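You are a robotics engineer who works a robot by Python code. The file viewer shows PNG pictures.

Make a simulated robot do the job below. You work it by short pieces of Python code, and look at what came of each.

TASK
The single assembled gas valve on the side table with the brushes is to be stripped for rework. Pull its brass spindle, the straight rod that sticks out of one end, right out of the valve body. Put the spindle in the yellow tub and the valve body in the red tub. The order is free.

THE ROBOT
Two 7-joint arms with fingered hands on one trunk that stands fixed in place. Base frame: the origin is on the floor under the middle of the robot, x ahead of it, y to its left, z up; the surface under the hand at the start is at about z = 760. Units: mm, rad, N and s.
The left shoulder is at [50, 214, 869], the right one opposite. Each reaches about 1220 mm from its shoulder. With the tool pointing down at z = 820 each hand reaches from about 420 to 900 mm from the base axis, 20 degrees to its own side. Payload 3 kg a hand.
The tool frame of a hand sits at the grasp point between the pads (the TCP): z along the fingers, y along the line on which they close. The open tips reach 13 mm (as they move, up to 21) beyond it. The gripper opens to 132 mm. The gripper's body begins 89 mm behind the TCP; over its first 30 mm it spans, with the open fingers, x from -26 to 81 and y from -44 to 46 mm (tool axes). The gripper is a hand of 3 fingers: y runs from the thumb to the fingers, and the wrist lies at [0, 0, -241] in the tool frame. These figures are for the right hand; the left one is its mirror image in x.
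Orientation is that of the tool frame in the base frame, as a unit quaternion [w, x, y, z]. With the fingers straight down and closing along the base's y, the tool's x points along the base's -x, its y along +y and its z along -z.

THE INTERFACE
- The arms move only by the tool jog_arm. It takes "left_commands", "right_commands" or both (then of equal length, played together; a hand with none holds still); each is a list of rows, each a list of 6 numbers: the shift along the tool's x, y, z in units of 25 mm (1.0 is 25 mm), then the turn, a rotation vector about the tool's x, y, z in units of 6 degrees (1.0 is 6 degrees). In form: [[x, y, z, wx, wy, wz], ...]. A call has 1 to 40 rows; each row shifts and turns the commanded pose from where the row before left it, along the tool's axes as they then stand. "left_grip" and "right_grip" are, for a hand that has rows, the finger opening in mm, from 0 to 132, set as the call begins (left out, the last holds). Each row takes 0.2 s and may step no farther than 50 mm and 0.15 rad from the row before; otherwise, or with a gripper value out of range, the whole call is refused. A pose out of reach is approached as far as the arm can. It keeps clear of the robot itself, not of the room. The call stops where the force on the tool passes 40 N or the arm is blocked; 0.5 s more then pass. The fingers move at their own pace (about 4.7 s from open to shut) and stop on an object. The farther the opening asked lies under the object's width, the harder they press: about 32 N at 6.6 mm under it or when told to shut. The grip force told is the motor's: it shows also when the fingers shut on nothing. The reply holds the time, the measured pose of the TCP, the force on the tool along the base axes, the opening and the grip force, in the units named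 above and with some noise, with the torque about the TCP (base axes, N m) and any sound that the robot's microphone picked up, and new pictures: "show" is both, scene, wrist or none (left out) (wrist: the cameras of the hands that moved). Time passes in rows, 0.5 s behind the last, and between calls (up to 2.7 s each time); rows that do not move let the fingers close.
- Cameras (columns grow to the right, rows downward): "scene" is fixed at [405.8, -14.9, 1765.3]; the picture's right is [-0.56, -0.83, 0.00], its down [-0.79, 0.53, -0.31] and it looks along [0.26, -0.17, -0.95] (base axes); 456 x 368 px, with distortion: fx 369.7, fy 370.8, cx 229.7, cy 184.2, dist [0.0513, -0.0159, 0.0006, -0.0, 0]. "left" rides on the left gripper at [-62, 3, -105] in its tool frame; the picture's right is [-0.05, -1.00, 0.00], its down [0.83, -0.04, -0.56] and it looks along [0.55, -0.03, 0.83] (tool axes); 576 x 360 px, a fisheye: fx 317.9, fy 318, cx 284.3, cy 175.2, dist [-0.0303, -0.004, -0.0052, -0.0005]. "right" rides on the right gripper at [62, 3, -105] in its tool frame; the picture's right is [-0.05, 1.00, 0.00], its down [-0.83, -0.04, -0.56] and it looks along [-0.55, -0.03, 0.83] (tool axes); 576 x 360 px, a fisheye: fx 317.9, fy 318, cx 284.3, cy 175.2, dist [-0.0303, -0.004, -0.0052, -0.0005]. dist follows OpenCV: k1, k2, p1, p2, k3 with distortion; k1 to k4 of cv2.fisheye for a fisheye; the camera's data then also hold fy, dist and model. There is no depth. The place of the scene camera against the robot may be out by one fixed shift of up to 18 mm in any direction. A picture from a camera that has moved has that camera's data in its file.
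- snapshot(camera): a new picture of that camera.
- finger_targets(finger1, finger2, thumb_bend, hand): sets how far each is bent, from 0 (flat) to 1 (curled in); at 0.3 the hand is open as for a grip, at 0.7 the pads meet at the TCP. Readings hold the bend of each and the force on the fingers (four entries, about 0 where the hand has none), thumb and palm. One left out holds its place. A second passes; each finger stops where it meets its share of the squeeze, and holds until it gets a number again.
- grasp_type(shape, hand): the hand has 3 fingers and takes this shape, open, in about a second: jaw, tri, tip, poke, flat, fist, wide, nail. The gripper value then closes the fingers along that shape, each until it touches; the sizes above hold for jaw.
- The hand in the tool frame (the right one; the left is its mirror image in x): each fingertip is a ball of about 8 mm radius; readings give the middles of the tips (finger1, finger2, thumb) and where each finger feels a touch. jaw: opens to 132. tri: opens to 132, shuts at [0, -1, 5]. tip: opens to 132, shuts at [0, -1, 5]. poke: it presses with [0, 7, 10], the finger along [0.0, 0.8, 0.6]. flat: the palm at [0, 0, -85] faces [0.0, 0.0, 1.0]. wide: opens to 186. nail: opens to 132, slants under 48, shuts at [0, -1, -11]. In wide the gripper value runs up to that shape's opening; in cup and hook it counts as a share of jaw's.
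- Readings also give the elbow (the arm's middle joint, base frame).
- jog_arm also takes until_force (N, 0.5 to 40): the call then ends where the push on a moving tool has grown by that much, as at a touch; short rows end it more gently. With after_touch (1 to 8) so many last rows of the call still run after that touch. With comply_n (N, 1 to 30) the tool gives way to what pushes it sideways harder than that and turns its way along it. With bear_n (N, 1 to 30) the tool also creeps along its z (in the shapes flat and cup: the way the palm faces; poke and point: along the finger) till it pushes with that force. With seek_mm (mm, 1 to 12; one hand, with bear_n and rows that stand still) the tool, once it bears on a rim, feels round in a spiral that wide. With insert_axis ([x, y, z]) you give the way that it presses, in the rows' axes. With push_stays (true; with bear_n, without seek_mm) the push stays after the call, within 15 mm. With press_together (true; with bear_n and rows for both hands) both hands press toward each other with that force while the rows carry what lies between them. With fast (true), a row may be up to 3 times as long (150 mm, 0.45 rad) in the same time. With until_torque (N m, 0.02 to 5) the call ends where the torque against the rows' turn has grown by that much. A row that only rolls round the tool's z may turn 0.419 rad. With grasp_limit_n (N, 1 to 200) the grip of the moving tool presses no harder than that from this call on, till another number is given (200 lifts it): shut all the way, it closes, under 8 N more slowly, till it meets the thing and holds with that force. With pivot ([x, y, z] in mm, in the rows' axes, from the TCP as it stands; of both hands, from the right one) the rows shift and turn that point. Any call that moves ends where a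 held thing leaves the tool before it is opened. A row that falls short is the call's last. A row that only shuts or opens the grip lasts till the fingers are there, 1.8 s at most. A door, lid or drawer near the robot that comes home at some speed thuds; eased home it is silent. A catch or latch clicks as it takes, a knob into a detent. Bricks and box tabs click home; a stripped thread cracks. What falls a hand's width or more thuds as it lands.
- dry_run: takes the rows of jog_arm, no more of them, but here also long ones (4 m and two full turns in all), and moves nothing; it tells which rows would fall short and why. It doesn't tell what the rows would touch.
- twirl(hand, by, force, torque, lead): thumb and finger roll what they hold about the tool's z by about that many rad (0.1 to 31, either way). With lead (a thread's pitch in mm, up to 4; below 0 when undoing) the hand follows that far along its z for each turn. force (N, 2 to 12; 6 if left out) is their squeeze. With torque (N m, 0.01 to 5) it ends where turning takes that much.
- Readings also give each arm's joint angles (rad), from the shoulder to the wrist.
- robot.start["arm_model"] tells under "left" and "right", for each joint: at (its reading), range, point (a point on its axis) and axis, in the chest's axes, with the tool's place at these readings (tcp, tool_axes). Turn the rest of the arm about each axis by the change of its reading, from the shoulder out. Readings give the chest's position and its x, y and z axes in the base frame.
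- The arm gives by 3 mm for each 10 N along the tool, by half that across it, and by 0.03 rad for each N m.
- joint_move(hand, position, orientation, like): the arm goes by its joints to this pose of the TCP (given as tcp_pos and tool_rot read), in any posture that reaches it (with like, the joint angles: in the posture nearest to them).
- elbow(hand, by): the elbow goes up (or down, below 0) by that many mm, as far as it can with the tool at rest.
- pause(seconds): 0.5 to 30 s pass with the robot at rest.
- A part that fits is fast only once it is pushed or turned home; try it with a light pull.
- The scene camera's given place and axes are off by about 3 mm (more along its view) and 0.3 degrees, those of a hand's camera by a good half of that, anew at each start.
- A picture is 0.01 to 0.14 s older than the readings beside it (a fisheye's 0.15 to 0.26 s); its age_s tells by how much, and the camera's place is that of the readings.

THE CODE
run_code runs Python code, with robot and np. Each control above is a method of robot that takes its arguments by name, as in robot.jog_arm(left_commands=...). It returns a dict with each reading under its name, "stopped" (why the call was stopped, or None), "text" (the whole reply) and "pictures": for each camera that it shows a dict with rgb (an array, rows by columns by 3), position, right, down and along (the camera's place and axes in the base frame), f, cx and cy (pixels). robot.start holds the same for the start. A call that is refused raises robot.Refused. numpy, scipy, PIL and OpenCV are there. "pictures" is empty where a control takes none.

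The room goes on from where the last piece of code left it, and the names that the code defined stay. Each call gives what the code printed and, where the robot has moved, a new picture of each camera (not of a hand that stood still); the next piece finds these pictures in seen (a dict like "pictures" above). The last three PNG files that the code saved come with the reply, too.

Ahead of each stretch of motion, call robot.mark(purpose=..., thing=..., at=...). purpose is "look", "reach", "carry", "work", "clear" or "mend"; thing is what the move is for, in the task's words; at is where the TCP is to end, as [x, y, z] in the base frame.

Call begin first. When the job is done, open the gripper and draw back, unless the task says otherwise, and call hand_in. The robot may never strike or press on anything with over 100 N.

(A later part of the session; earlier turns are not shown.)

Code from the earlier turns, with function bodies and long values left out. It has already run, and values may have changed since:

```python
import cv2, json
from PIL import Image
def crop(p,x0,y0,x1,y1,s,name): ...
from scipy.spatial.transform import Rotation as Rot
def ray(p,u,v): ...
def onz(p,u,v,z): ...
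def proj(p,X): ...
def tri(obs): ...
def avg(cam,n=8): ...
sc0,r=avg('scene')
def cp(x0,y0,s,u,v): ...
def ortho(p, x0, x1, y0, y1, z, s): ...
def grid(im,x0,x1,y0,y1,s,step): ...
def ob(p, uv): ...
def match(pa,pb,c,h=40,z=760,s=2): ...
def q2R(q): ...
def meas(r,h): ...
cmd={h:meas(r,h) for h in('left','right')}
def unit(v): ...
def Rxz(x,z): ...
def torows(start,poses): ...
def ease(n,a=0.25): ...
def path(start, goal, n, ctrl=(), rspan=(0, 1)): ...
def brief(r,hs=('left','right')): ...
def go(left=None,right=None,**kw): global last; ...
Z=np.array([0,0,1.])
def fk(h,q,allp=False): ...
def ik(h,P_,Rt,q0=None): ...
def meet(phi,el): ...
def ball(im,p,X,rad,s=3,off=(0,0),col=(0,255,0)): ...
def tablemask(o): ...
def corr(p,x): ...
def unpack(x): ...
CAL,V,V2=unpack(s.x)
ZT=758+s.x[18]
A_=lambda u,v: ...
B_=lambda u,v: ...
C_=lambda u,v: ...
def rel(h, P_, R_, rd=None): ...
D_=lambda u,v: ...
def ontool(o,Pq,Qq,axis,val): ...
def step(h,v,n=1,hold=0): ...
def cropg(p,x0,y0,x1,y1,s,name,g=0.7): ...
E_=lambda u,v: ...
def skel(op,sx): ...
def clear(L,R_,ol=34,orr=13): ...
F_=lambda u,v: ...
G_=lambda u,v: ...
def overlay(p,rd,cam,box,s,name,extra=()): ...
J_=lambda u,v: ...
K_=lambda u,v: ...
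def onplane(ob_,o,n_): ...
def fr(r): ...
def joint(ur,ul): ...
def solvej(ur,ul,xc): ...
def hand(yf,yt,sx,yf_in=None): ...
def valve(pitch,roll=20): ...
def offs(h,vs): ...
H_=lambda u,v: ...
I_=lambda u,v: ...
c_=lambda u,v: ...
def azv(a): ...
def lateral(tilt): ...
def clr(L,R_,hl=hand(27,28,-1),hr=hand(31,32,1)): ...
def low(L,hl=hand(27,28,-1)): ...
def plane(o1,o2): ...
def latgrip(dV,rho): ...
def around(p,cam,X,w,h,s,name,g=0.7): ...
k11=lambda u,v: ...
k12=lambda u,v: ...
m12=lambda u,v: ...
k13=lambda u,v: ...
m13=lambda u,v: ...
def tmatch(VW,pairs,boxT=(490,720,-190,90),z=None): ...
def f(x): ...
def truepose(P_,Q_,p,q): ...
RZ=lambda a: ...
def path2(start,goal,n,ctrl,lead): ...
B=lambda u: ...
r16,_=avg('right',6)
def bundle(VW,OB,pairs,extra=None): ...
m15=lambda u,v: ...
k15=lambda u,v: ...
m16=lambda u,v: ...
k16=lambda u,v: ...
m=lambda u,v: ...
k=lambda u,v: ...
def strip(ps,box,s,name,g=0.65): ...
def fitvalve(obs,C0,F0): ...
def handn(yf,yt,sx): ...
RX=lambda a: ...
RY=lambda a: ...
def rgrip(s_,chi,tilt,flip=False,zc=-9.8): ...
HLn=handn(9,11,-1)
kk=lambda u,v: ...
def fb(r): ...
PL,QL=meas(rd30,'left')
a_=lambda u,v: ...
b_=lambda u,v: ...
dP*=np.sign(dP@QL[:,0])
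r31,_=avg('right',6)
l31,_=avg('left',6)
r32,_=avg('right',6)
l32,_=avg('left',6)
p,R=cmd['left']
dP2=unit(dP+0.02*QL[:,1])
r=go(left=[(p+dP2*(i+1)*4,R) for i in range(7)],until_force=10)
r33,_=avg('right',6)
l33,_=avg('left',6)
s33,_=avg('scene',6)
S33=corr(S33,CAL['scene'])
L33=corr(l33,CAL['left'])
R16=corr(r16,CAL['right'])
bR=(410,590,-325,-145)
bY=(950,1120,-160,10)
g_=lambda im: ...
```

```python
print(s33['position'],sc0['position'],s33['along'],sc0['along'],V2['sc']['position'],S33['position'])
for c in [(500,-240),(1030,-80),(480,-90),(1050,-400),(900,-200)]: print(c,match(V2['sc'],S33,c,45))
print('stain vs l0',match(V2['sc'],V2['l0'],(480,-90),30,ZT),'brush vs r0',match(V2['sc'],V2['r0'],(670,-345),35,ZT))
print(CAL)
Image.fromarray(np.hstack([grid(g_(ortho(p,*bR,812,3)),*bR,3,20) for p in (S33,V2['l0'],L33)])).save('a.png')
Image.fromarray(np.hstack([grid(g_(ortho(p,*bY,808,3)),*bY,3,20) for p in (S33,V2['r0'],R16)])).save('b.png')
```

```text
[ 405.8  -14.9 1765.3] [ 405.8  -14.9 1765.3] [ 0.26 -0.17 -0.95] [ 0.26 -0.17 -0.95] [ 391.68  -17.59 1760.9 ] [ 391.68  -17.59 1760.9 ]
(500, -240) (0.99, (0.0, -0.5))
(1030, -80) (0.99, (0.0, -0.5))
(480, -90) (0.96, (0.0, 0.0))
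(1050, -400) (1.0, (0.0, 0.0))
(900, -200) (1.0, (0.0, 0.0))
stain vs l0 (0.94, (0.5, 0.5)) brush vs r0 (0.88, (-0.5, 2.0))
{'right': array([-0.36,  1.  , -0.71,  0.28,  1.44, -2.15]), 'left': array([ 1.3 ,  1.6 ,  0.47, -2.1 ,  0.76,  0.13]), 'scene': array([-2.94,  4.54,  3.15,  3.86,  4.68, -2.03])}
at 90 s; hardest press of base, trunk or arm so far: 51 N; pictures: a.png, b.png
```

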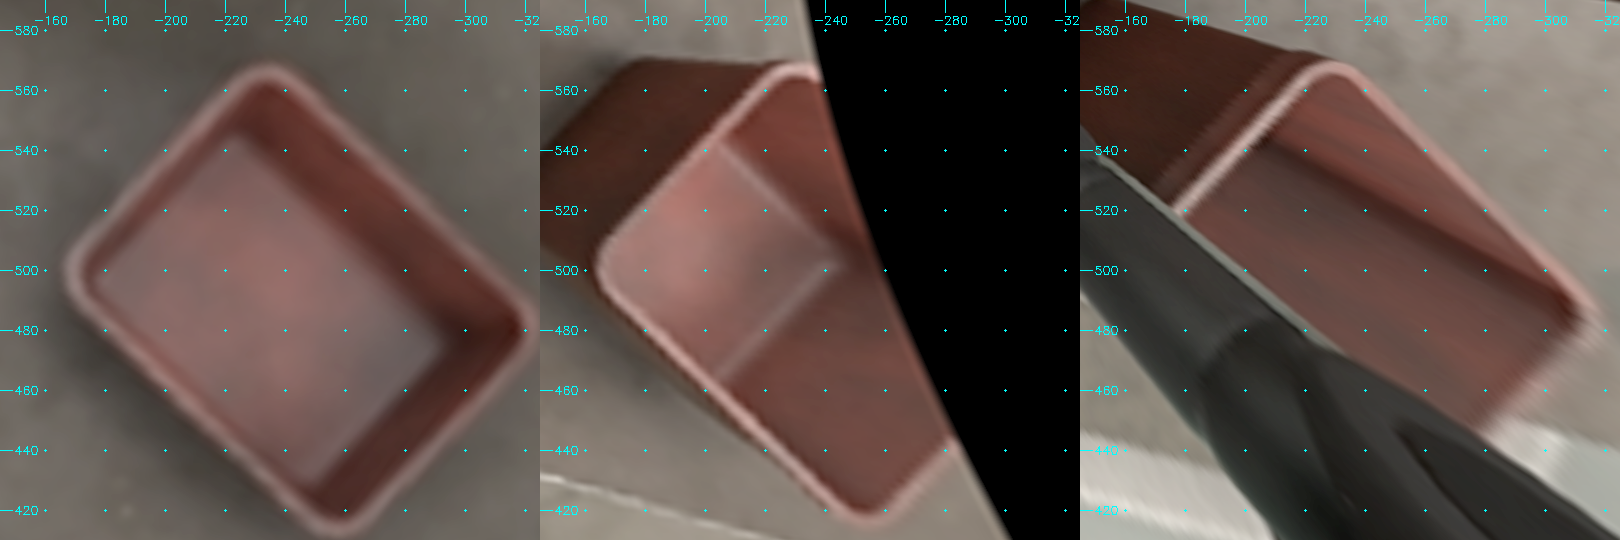

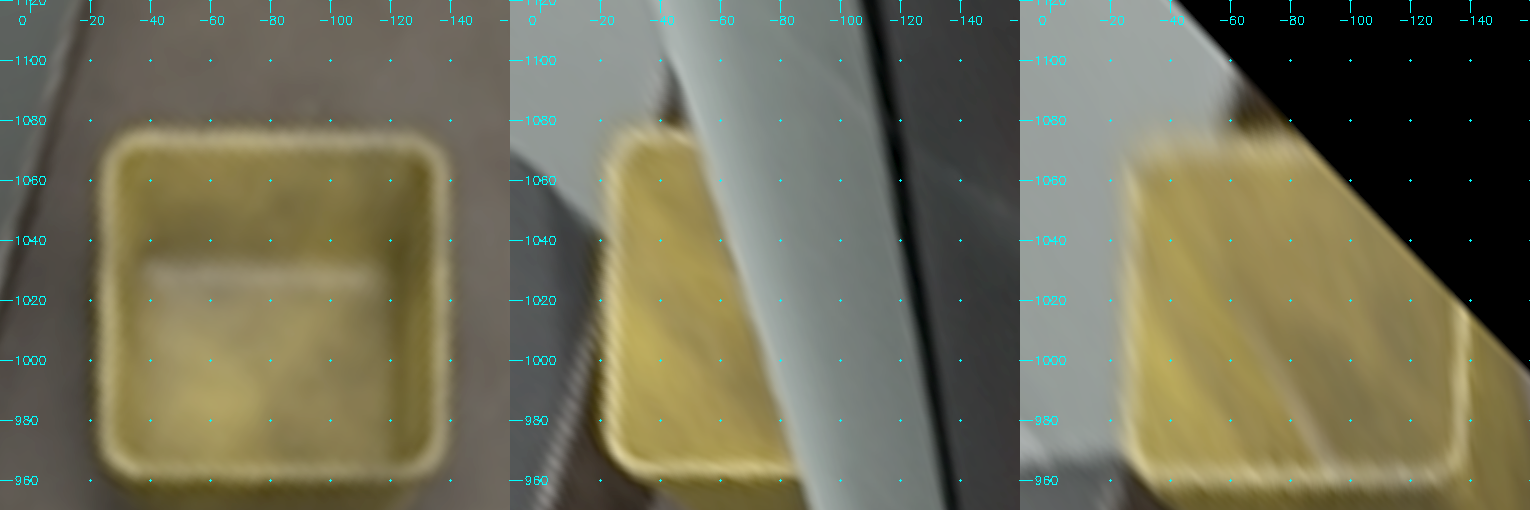

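```python
from scipy.spatial import cKDTree
def tub(c,az,L,Wd,top):
    u,w=azv(az),azv(az+90);P=[]
    for z,ins in [(top-1,1),(top,3),(top,5)]+[(z,5+8*(top-z)/50) for z in np.arange(762,top,3)]:
        a,b,rr=L/2-ins,Wd/2-ins,8
        ring=[(x,s*b) for x in np.arange(-a+rr,a-rr,2) for s in(1,-1)]+[(s*a,y) for y in np.arange(-b+rr,b-rr,2) for s in(1,-1)]
        ring+=[(sx*(a-rr+rr*np.cos(t)),sy*(b-rr+rr*np.sin(t))) for t in np.linspace(0,np.pi/2,6) for sx in(1,-1) for sy in(1,-1)]
        P+=[np.array([c[0],c[1],z])+x*u+y*w for x,y in ring]
    return cKDTree(np.array(P))
TR=tub((491,-244),47,131,102,810);TY=tub((1018,-81),0,117,117,808)
def tc(T,pose,H): return float((T.query(pose[0]+H[0]@pose[1].T)[0]-H[1]).min())
QRt=Rxz(azv(-43),-Z)
for z in(772,776,780,784,788):
    print('red',z,[round(tc(TR,(np.array([491,-244,z])+o*QRt[:,1],QRt),handn(19,20,1)),1) for o in(-2,0,2,4)])
for tilt in(42,46,50):
    zy=azv(-8)*np.sin(np.radians(tilt))-Z*np.cos(np.radians(tilt));Q=Rxz(-azv(-8),zy)
    for z in(785,790,795,800):
        print(tilt,z,[round(tc(TY,(np.array([x,-82,z])+6*zy,Q),handn(16,17,-1)),1) for x in(1005,1015,1025,1035)],robot.dry_run(left_commands=torows(cmd['left'],[(np.array([990,-75,845.]),Q),(np.array([1020,-82,z])+6*zy,Q)]))['text'].split('\n')[0][:110])
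```

```text
red 772 [-4.3, -2.9, -1.9, -2.9]
red 776 [-2.3, -0.4, 0.5, -1.3]
red 780 [-0.2, 1.4, 2.7, 0.9]
red 784 [1.6, 3.4, 4.4, 2.8]
red 788 [3.8, 5.5, 6.5, 4.7]
42 785 [-10.2, -10.2, -10.2, -10.2] left hand would fall short: row 2 (row 2: the arm can't take that pose from this posture; short by 34.0 mm and
42 790 [-8.0, -8.0, -8.0, -8.0] left hand would fall short: row 2 (row 2: the arm can't take that pose from this posture; short by 32.0 mm and
42 795 [-5.0, -5.0, -5.0, -5.0] left hand would fall short: row 2 (row 2: the arm can't take that pose from this posture; short by 31.0 mm and
42 800 [-1.5, -1.5, -1.5, -1.5] left hand would fall short: row 2 (row 2: the arm can't take that pose from this posture; short by 28.0 mm and
46 785 [-10.1, -10.1, -10.1, -10.1] left hand would fall short: row 2 (row 2: the arm can't take that pose from this posture; short by 5.0 mm and 
46 790 [-8.9, -8.9, -8.9, -8.9] left hand would fall short: row 2 (row 2: the arm can't take that pose from this posture; short by 6.0 mm and 
46 795 [-6.3, -6.3, -6.3, -6.3] left hand would fall short: row 2 (row 2: the arm can't take that pose from this posture; short by 6.0 mm and 
46 800 [-2.8, -2.8, -2.8, -2.8] left hand would fall short: row 2 (row 2: the arm can't take that pose from this posture; short by 4.0 mm and 
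50 785 [-10.0, -10.2, -10.2, -10.2] every row is in reach
50 790 [-10.2, -10.2, -10.2, -10.2] every row is in reach
50 795 [-7.9, -7.9, -7.9, -7.9] every row is in reach
50 800 [-4.7, -4.7, -4.7, -4.7] every row is in reach
at 90 s; hardest press of base, trunk or arm so far: 51 N; pictures: scene
```

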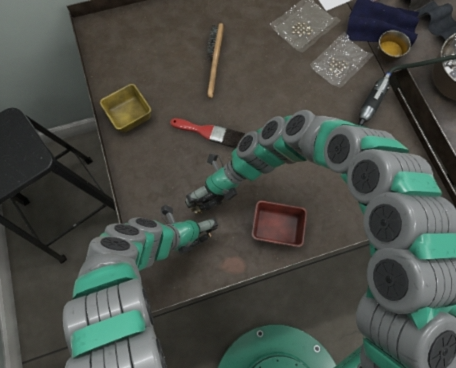

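```python
HLo=handn(15,16,-1);best=[]
zy=azv(-10)*np.sin(np.radians(50))-Z*np.cos(np.radians(50));Q0y=Rxz(-azv(-10),zy)
for roll in(-30,-45,-60,-75,-90):
    Q=Q0y@RZ(roll);b=None
    for z in range(780,815,2):
        c=[(min(tc(TY,(np.array([x,y,z])+6*zy,Q),HLo),low((np.array([x,y,z])+6*zy,Q),HLo)-762),x,y) for x in(1015,1020,1025,1030) for y in range(-100,-60,5)]
        if max(c)[0]>=5: b=(z,max(c));break
    print(roll,b,np.degrees(Rot.from_matrix(cmd['left'][1].T@Q).magnitude()).round(),Q[2,0].round(2))
```

```text
-30 (814, (5.752931901128873, 1030, -100)) 59.0 -0.66
-45 None 63.0 -0.54
-60 None 70.0 -0.38
-75 None 79.0 -0.2
-90 None 89.0 -0.0
at 90 s; hardest press of base, trunk or arm so far: 51 N; pictures: none, as the robot has not moved
```

```python
res=[]
for tilt in(50,55):
 for az in(-35,-20,-5):
  zy=azv(az)*np.sin(np.radians(tilt))-Z*np.cos(np.radians(tilt));Q0y=Rxz(-azv(az),zy)
  for roll in(20,10,0,-10,-20,-40,-60,-75,-90):
    Q=Q0y@RZ(roll);b=None;Hq=HLo[0][::2]@Q.T+6*zy;rq=HLo[1][::2]
    xy=np.array([(x,y) for x in range(1010,1056,5) for y in range(-115,-50,5)],float)
    for z in range(784,822,3):
        P_=np.c_[xy,np.full(len(xy),z)][:,None]+Hq[None]
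        c=np.minimum((TY.query(P_)[0]-rq).min(1),(P_[...,2]-rq).min(1)-762)
        if c.max()>=4.5: b=(z,xy[c.argmax()],round(c.max(),1));break
    if b: res.append((b[0]-20*abs(Q[2,0]),tilt,az,roll,b,Q,zy))
res.sort(key=lambda a:a[4][0])
for lo,tilt,az,roll,b,Q,zy in res[:16]:
    P_=np.r_[b[1],b[0]]+6*zy
    print(round(lo),tilt,az,roll,b,np.degrees(Rot.from_matrix(cmd['left'][1].T@Q).magnitude()).round(),robot.dry_run(left_commands=torows(cmd['left'],[(P_+50*Z-10*azv(az),Q),(P_,Q)]))['text'].split('\n')[0][:125])
```

```text
796 50 -35 -90 (796, array([1050., -115.]), np.float64(4.7)) 64.0 left hand would fall short: row 1, 2 (row 1: the arm can't take that pose from this posture; short by 38.0 mm and 0.087 rad; 
784 50 -5 -40 (796, array([1050.,  -95.]), np.float64(5.0)) 65.0 left hand would fall short: row 1, 2 (row 1: the arm can't take that pose from this posture; short by 19.0 mm and 0.052 rad; 
784 50 -35 10 (799, array([1040.,  -95.]), np.float64(4.6)) 66.0 left hand would fall short: row 1, 2 (row 1: the arm can't take that pose from this posture; short by 21.0 mm and 0.052 rad; 
791 50 -35 -60 (799, array([1040., -110.]), np.float64(6.4)) 47.0 left hand would fall short: row 1, 2 (row 1: the arm can't take that pose from this posture; short by 24.0 mm and 0.035 rad; 
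795 50 -35 -75 (799, array([1045., -110.]), np.float64(6.3)) 55.0 left hand would fall short: row 1, 2 (row 1: the arm can't take that pose from this posture; short by 31.0 mm and 0.07 rad; n
785 50 -20 20 (799, array([1045.,  -85.]), np.float64(5.2)) 70.0 left hand would fall short: row 2 (row 2: the arm can't take that pose from this posture; short by 51.0 mm and 0.0 rad; no cl
791 50 -20 -60 (799, array([1055., -105.]), np.float64(6.9)) 60.0 left hand would fall short: row 1, 2 (row 1: the arm can't take that pose from this posture; short by 23.0 mm and 0.052 rad; 
795 50 -20 -75 (799, array([1055., -110.]), np.float64(5.4)) 69.0 left hand would fall short: row 1, 2 (row 1: the arm can't take that pose from this posture; short by 24.0 mm and 0.052 rad; 
791 50 -5 -60 (799, array([1055., -105.]), np.float64(4.9)) 74.0 left hand would fall short: row 1, 2 (row 1: the arm can't take that pose from this posture; short by 27.0 mm and 0.07 rad; n
799 55 -35 -90 (799, array([1055., -115.]), np.float64(5.0)) 66.0 left hand would fall short: row 1, 2 (row 1: the arm can't take that pose from this posture; short by 27.0 mm and 0.07 rad; n
786 55 -5 -40 (799, array([1055., -100.]), np.float64(4.8)) 68.0 left hand would fall short: row 1, 2 (row 1: the arm can't take that pose from this posture; short by 11.0 mm and 0.017 rad; 
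790 50 -20 -40 (802, array([1040., -105.]), np.float64(6.3)) 53.0 left hand would fall short: row 1, 2 (row 1: the arm can't take that pose from this posture; short by 4.0 mm and 0.0 rad; no 
802 50 -20 -90 (802, array([1055., -110.]), np.float64(5.8)) 79.0 left hand would fall short: row 1, 2 (row 1: joint 7 at its end (1 is at the shoulder); short by 23.0 mm and 0.07 rad; no cle
802 50 -5 -90 (802, array([1055., -100.]), np.float64(4.6)) 94.0 left hand would fall short: row 1, 2 (row 1: joint 7 at its end (1 is at the shoulder); short by 51.0 mm and 0.192 rad; no cl
786 55 -35 10 (802, array([1040.,  -95.]), np.float64(4.9)) 70.0 left hand would fall short: row 2 (row 2: the arm can't take that pose from this posture; short by 42.0 mm and 0.0 rad; no cl
794 55 -35 -60 (802, array([1045., -110.]), np.float64(6.5)) 50.0 left hand would fall short: row 1, 2 (row 1: the arm can't take that pose from this posture; short by 11.0 mm and 0.017 rad;
at 90 s; hardest press of base, trunk or arm so far: 51 N; pictures: scene
```

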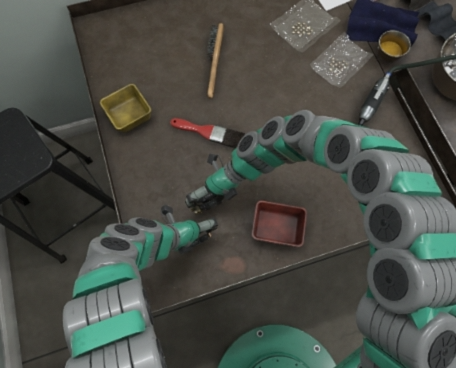

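```python
ok=[]
for lo,tilt,az,roll,b,Q,zy in res[11:]:
    if b[0]>811: break
    for dx in(0,-6,-12):
        P_=np.r_[b[1],b[0]]+6*zy+dx*azv(az)+Z*(1 if dx else 0)
        if 'every row' in robot.dry_run(left_commands=torows(cmd['left'],[(P_+45*Z-15*azv(az),Q),(P_,Q)]))['text']:
            ok.append((P_,Q));print(len(ok)-1,round(lo),tilt,az,roll,(P_-6*zy).round(),round(tc(TY,(P_,Q),HLo),1),np.degrees(Rot.from_matrix(cmd['left'][1].T@Q).magnitude()).round());break
```

```text
0 790 50 -20 -40 [1029. -101.  803.] -1.2 53.0
1 786 55 -35 10 [1030.  -88.  803.] -1.7 70.0
2 787 55 -20 20 [1045.  -85.  802.] 4.1 74.0
3 789 55 -20 -40 [1039. -101.  803.] 0.1 56.0
4 793 50 -35 0 [1015.  -95.  808.] 4.7 59.0
5 793 50 -20 10 [1030.  -85.  808.] 6.2 64.0
6 794 50 -20 -20 [1015. -105.  808.] 4.5 53.0
7 793 50 -5 10 [1010.  -80.  808.] 4.7 65.0
8 794 50 -5 -20 [1023.  -94.  809.] 1.8 60.0
9 792 55 -20 10 [1025.  -85.  808.] 3.9 68.0
10 793 55 -20 -20 [1025. -105.  808.] 4.6 57.0
11 793 55 -5 -20 [1034.  -94.  809.] 5.6 64.0
12 796 50 -20 0 [1010.  -90.  811.] 5.1 59.0
13 796 50 -20 -10 [1010.  -95.  811.] 3.6 55.0
14 797 50 -5 20 [1020.  -80.  811.] 4.1 69.0
15 796 50 -5 -10 [1015.  -90.  811.] 5.3 60.0
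16 795 55 -35 0 [1010.  -95.  811.] 5.9 63.0
17 795 55 -5 10 [1040.  -80.  811.] 5.3 69.0
18 795 55 -5 0 [1010.  -85.  811.] 4.7 66.0
at 90 s; hardest press of base, trunk or arm so far: 51 N; pictures: scene
```

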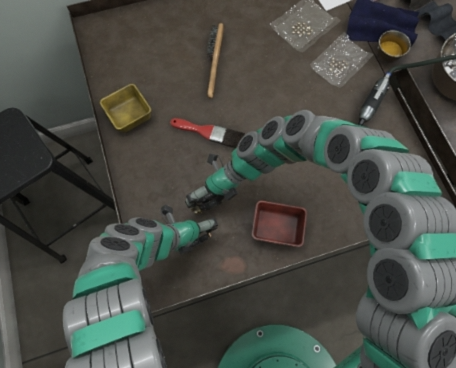

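```python
PLy,QLy=ok[5];PLy=PLy-4*azv(-20);print(tc(TY,(PLy,QLy),HLo))
PRt=np.array([491,-244,783.])+2*QRt[:,1]
p0,Q0=cmd['right'];N=22
pr=path(cmd['right'],(PRt+50*Z,QRt),17,ctrl=[p0+np.array([0,-110,75]),PRt+125*Z]);pr+=[pr[-1]]*(N-17)
p1,Q1=cmd['left']
pl=[cmd['left']]*3+path(cmd['left'],(PLy+25*Z,QLy),N-3,ctrl=[p1+np.array([60,15,70]),PLy+np.array([-30,5,90])])
HRn=handn(10,13,1)
c=[round(clr(a,b,HLn,HRn)) for a,b in zip(pl,pr)];c2=[round(tc(TR,b,HRn)) for b in pr];c3=[round(tc(TY,a,HLn)) for a in pl];print(c,c2,c3,[round(low(a,HLn)) for a in pl],sep='\n')
t=robot.dry_run(left_commands=torows(cmd['left'],pl+[(PLy,QLy)]),right_commands=torows(cmd['right'],pr+[(PRt,QRt)]))['text'];print(t)
if 'every row is in reach' in t and min(c)>15 and min(c2)>20 and min(c3)>15:
    robot.mark(purpose='carry',thing='valve body to the red tub and brass spindle to the yellow tub',at=[float(a) for a in PRt])
    r=go(pl,pr);brief(r);rd34=r;print(r['left_elbow'],r['right_elbow'])
    r34,_=avg('right',4);l34,_=avg('left',4)
    R34=corr(r34,CAL['right']);L34=corr(l34,CAL['left'])
    Image.fromarray(np.hstack([grid(g_(ortho(R34,*bR,810,3)),*bR,3,20)[:510],grid(g_(ortho(L34,*bY,808,3)),*bY,3,20)])).save('a.png')
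```

```text
5.239345131190197
[34, 38, 46, 46, 44, 36, 35, 51, 78, 113, 153, 196, 238, 269, 274, 281, 292, 305, 317, 325, 327, 326]
[75, 76, 72, 62, 53, 51, 54, 54, 58, 63, 66, 67, 64, 56, 47, 40, 38, 38, 38, 38, 38, 38]
[296, 296, 296, 296, 294, 288, 279, 266, 249, 220, 191, 162, 135, 111, 89, 69, 51, 42, 41, 34, 28, 25]
[789, 789, 789, 792, 799, 809, 819, 830, 839, 846, 851, 856, 859, 861, 861, 859, 856, 849, 841, 832, 824, 821]
every row is in reach
left fingertips at the last pose, as now bent (base frame): [[1031.0, -81.0, 821.0], [1018.0, -72.0, 804.0], [1016.0, -92.0, 811.0]]
right fingertips at the last pose, as now bent (base frame): [[495.0, -261.0, 795.0], [476.0, -247.0, 794.0], [500.0, -238.0, 795.0]]
t 94.9 stopped None []
  left tcp_pos [1030.1, -87.0, 828.9]
  left tool_rot [0.422, 0.235, 0.875, -0.036]
  left contact_force [-0.1, 0.2, -0.4]
  left moment [0.03, 0.01, 0.04]
  left opening 1.5
  left finger_force 15.4
  left bend [0.74, 0.75, 0.89]
  left finger forces [4.9, 6.5, 0.0, 0.0, 15.1, 0.0]
  left fingertips [[-11.5, 8.2, -11.5], [11.7, 8.1, -11.9], [-0.1, -10.0, -12.8]]
  left joint angles [-0.098, 0.559, -0.127, -0.04, -0.03, 0.253, 1.398]
  right tcp_pos [490.5, -246.6, 832.7]
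  right tool_rot [0.001, 0.931, -0.365, -0.002]
  right contact_force [0.5, 0.0, -1.0]
  right moment [0.03, 0.01, -0.05]
  right opening 5.4
  right finger_force 18.6
  right bend [0.75, 0.74, 0.89]
  right finger forces [8.4, 7.3, 0.0, 0.1, 15.7, 0.1]
  right fingertips [[12.0, 7.9, -11.8], [-12.1, 10.2, -10.7], [0.4, -12.9, -12.6]]
  right joint angles [0.14, 0.126, -0.164, 0.538, 0.501, 0.222, 1.894]
  + left_touch [[-11.8, 3.2, -6.7], [9.9, 3.1, -5.9], [1.2, -3.4, -5.0]]
  + right_touch [[10.6, 3.1, -10.2], [-11.9, 4.8, -9.8], [0.8, -7.8, -10.2]]
  + left joints allow a turn about the tool's z of [4.363, -1.745]
  + right joints allow a turn about the tool's z of [1.396, -5.934]
  + hardest press of base, trunk or arm so far 51 N
  + stops so far 1
[589.2, 76.7, 1020.7] [370.0, -189.7, 1329.2]
at 95 s; hardest press of base, trunk or arm so far: 51 N; pictures: scene, right, left, a.png
```

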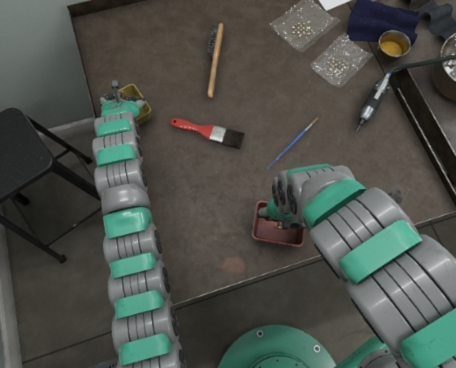

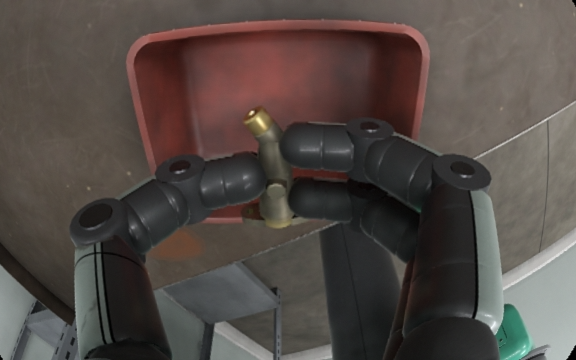

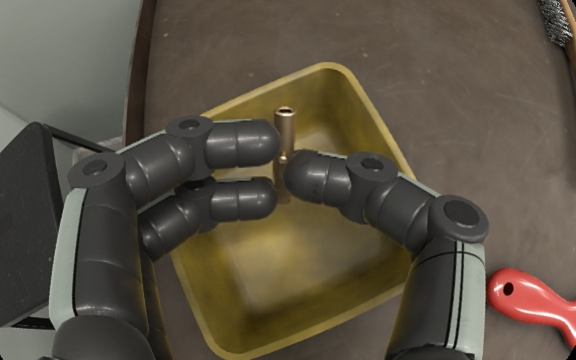

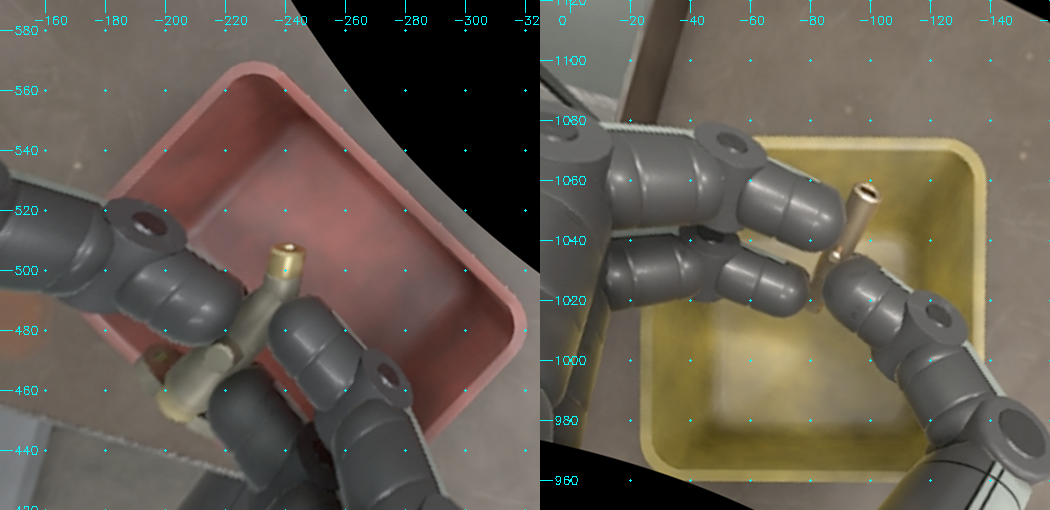

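```python
PRt=np.array([492.5,-242.5,783.])+2*QRt[:,1]
pr=path(cmd['right'],rel('right',PRt,QRt),8);pl=path(cmd['left'],rel('left',PLy,QLy),8)
robot.mark(purpose='carry',thing='valve body to the red tub and brass spindle to the yellow tub',at=[float(a) for a in PRt])
r=go(pl,pr,until_force=3.5);print(r['stopped'],r['left_tcp_pos'],r['right_tcp_pos'],r['left_contact_force'],r['right_contact_force'])
if not r['stopped']:
    robot.mark(purpose='clear',thing='valve body and brass spindle',at=[float(a) for a in PRt])
    r=go([cmd['left']]*4,[cmd['right']]*4,left_grip=15,right_grip=21);fb(r)
```

```text
None [1029.5, -85.6, 804.3] [491.2, -244.6, 782.4] [0.4, -0.3, -0.2] [0.6, 0.8, 0.1]
t 99.2 None R in L [ 242.27 -381.18 -331.54]
  left F [0.1, 0.0, 0.0, 0.0, 0.1, 0.0] motor 0.1 open 14.5 force(L axes) [0.31 0.03 0.06] [-0.37  0.04 -0.02]
     tips [[-11.9, 14.2, -11.1], [12.3, 15.1, -10.8], [0.0, -16.9, -11.9]] touch None
  right F [0.0, 0.1, 0.1, 0.1, 0.1, 0.0] motor 0.1 open 19.9 force(L axes) [-0.01  0.1  -0.09] [-0.74  0.08 -0.05]
     tips [[12.4, 18.5, -11.6], [-12.1, 18.3, -10.2], [-0.2, -19.9, -12.5]] touch None
at 99 s; hardest press of base, trunk or arm so far: 51 N; pictures: scene, right, left
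```

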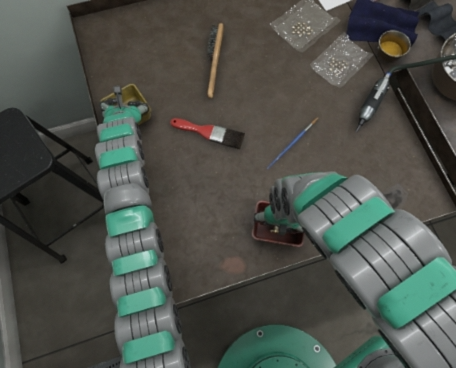

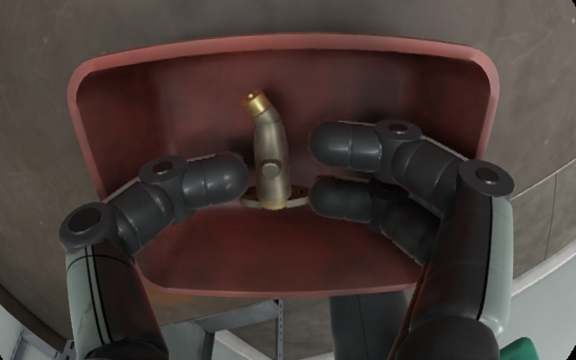

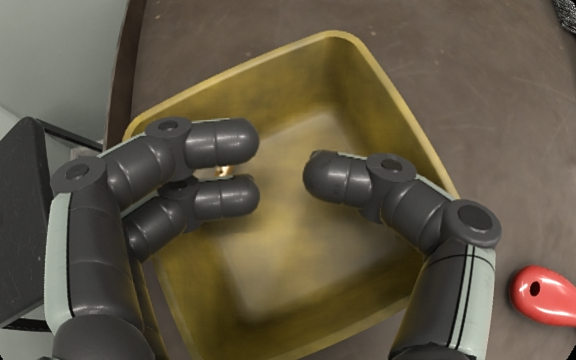

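```python
pL,QL_=cmd['left'];pR_,QR_=cmd['right']
endR=np.array([540,-340,950.]);endL=np.array([890,-30,930.])
a1=[(pL+np.array([-0.3,0.1,1])*h_,QL_) for h_ in(6,18,34,52)];b1=[(pR_+Z*h_,QR_) for h_ in(6,18,34,52)]
a2=path(a1[-1],(endL,QL_),9,ctrl=[a1[-1][0]+np.array([-15,5,45])]);b2=path(b1[-1],(endR,QR_),9,ctrl=[b1[-1][0]+70*Z])
t=robot.dry_run(left_commands=torows(cmd['left'],a1+a2),right_commands=torows(cmd['right'],b1+b2))['text'];print(t,[round(tc(TY,a,HLo)) for a in a1])
if 'every row is in reach' in t:
    robot.mark(purpose='clear',thing='red and yellow tubs',at=[float(a) for a in endR])
    r=go(a1,b1)
    if not r['stopped']: r=go(a2,b2,left_grip=60,right_grip=60)
    fb(r);print(r['left_elbow'])
sE,_=avg('scene',8);lE,_=avg('left',4);rE,_=avg('right',4)
ims=[cv2.resize(g_(sE['rgb'][y:y+70,x:x+70]),None,fx=8,fy=8,interpolation=cv2.INTER_CUBIC) for x,y in((90,72),(245,188))]
Image.fromarray(np.hstack(ims)).save('a.png')
Image.fromarray(cv2.resize(np.hstack([sc0['rgb'],sE['rgb']]),None,fx=1.7,fy=1.7,interpolation=cv2.INTER_CUBIC)).save('b.png')
```

```text
every row is in reach
left fingertips at the last pose, as now bent (base frame): [[894.0, -20.0, 948.0], [881.0, -11.0, 930.0], [873.0, -43.0, 935.0]]
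right fingertips at the last pose, as now bent (base frame): [[539.0, -362.0, 961.0], [522.0, -346.0, 960.0], [556.0, -326.0, 962.0]] [7, 16, 30, 47]
t 102.8 None R in L [  55.84 -427.05 -179.88]
  left F [0.0, 0.0, 0.0, 0.1, 0.0, 0.0] motor 0.0 open 59.7 force(L axes) [ 0.51 -0.12  0.31] [ 0.51 -0.12  0.31]
     tips [[-13.0, 38.1, -3.4], [12.4, 37.5, -3.0], [0.7, -38.7, -4.8]] touch None
  right F [0.1, 0.0, 0.1, 0.0, 0.0, 0.0] motor 0.2 open 59.8 force(L axes) [ 0.19  0.82 -0.37] [ 0.19  0.82 -0.37]
     tips [[11.8, 38.2, -2.9], [-11.6, 37.4, -3.2], [-0.6, -38.6, -3.7]] touch None
[483.6, 92.4, 1253.6]
at 103 s; hardest press of base, trunk or arm so far: 51 N; pictures: scene, right, left, a.png, b.png
```

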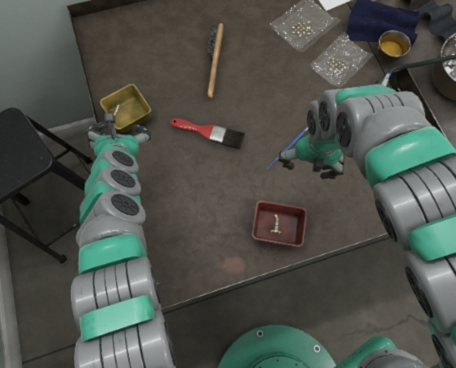

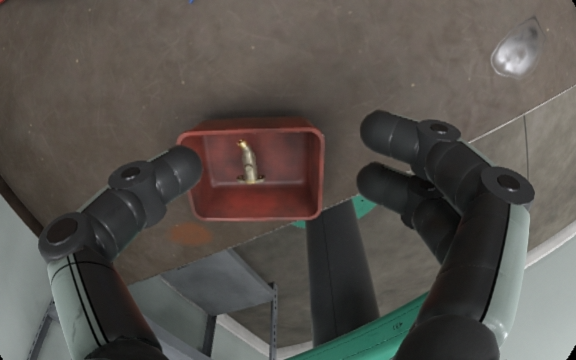

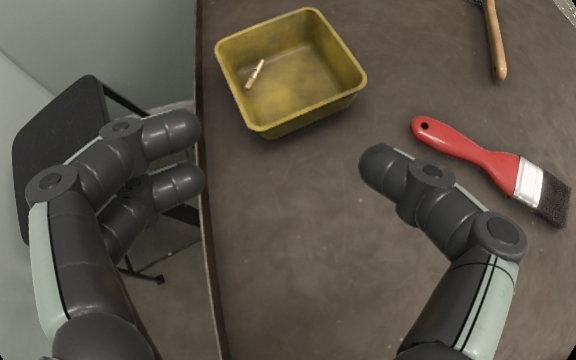

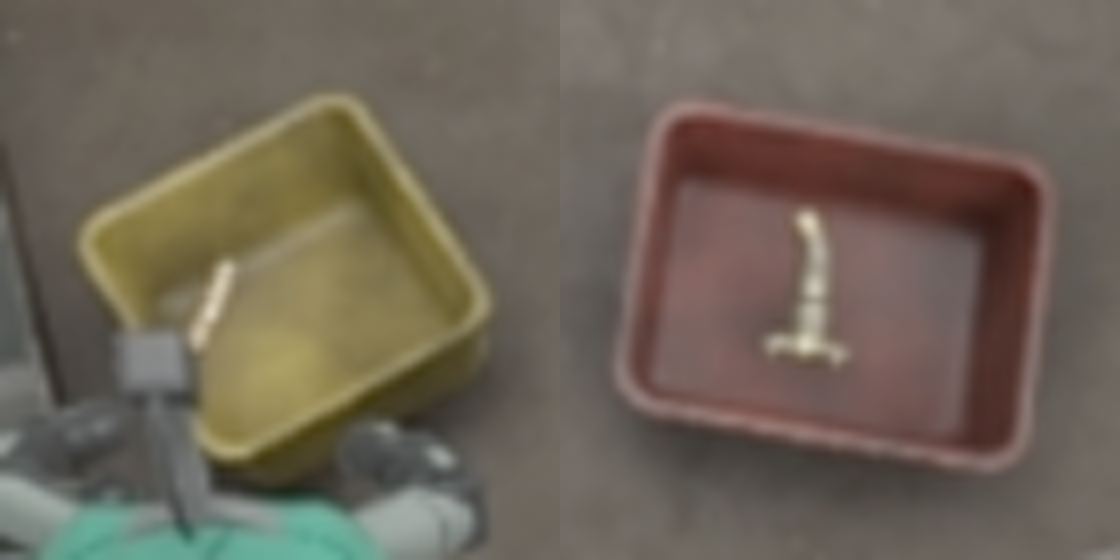

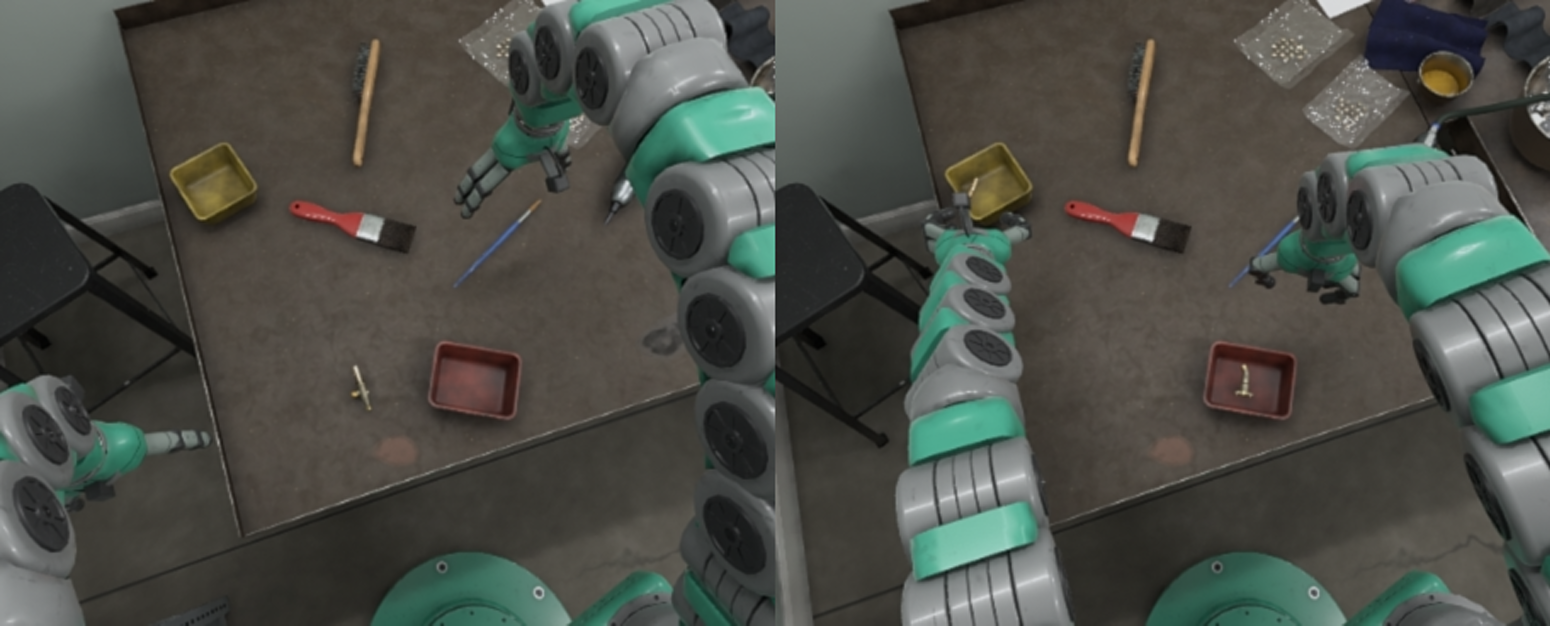

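Request:
hand_in()

```text
Handed in.
```

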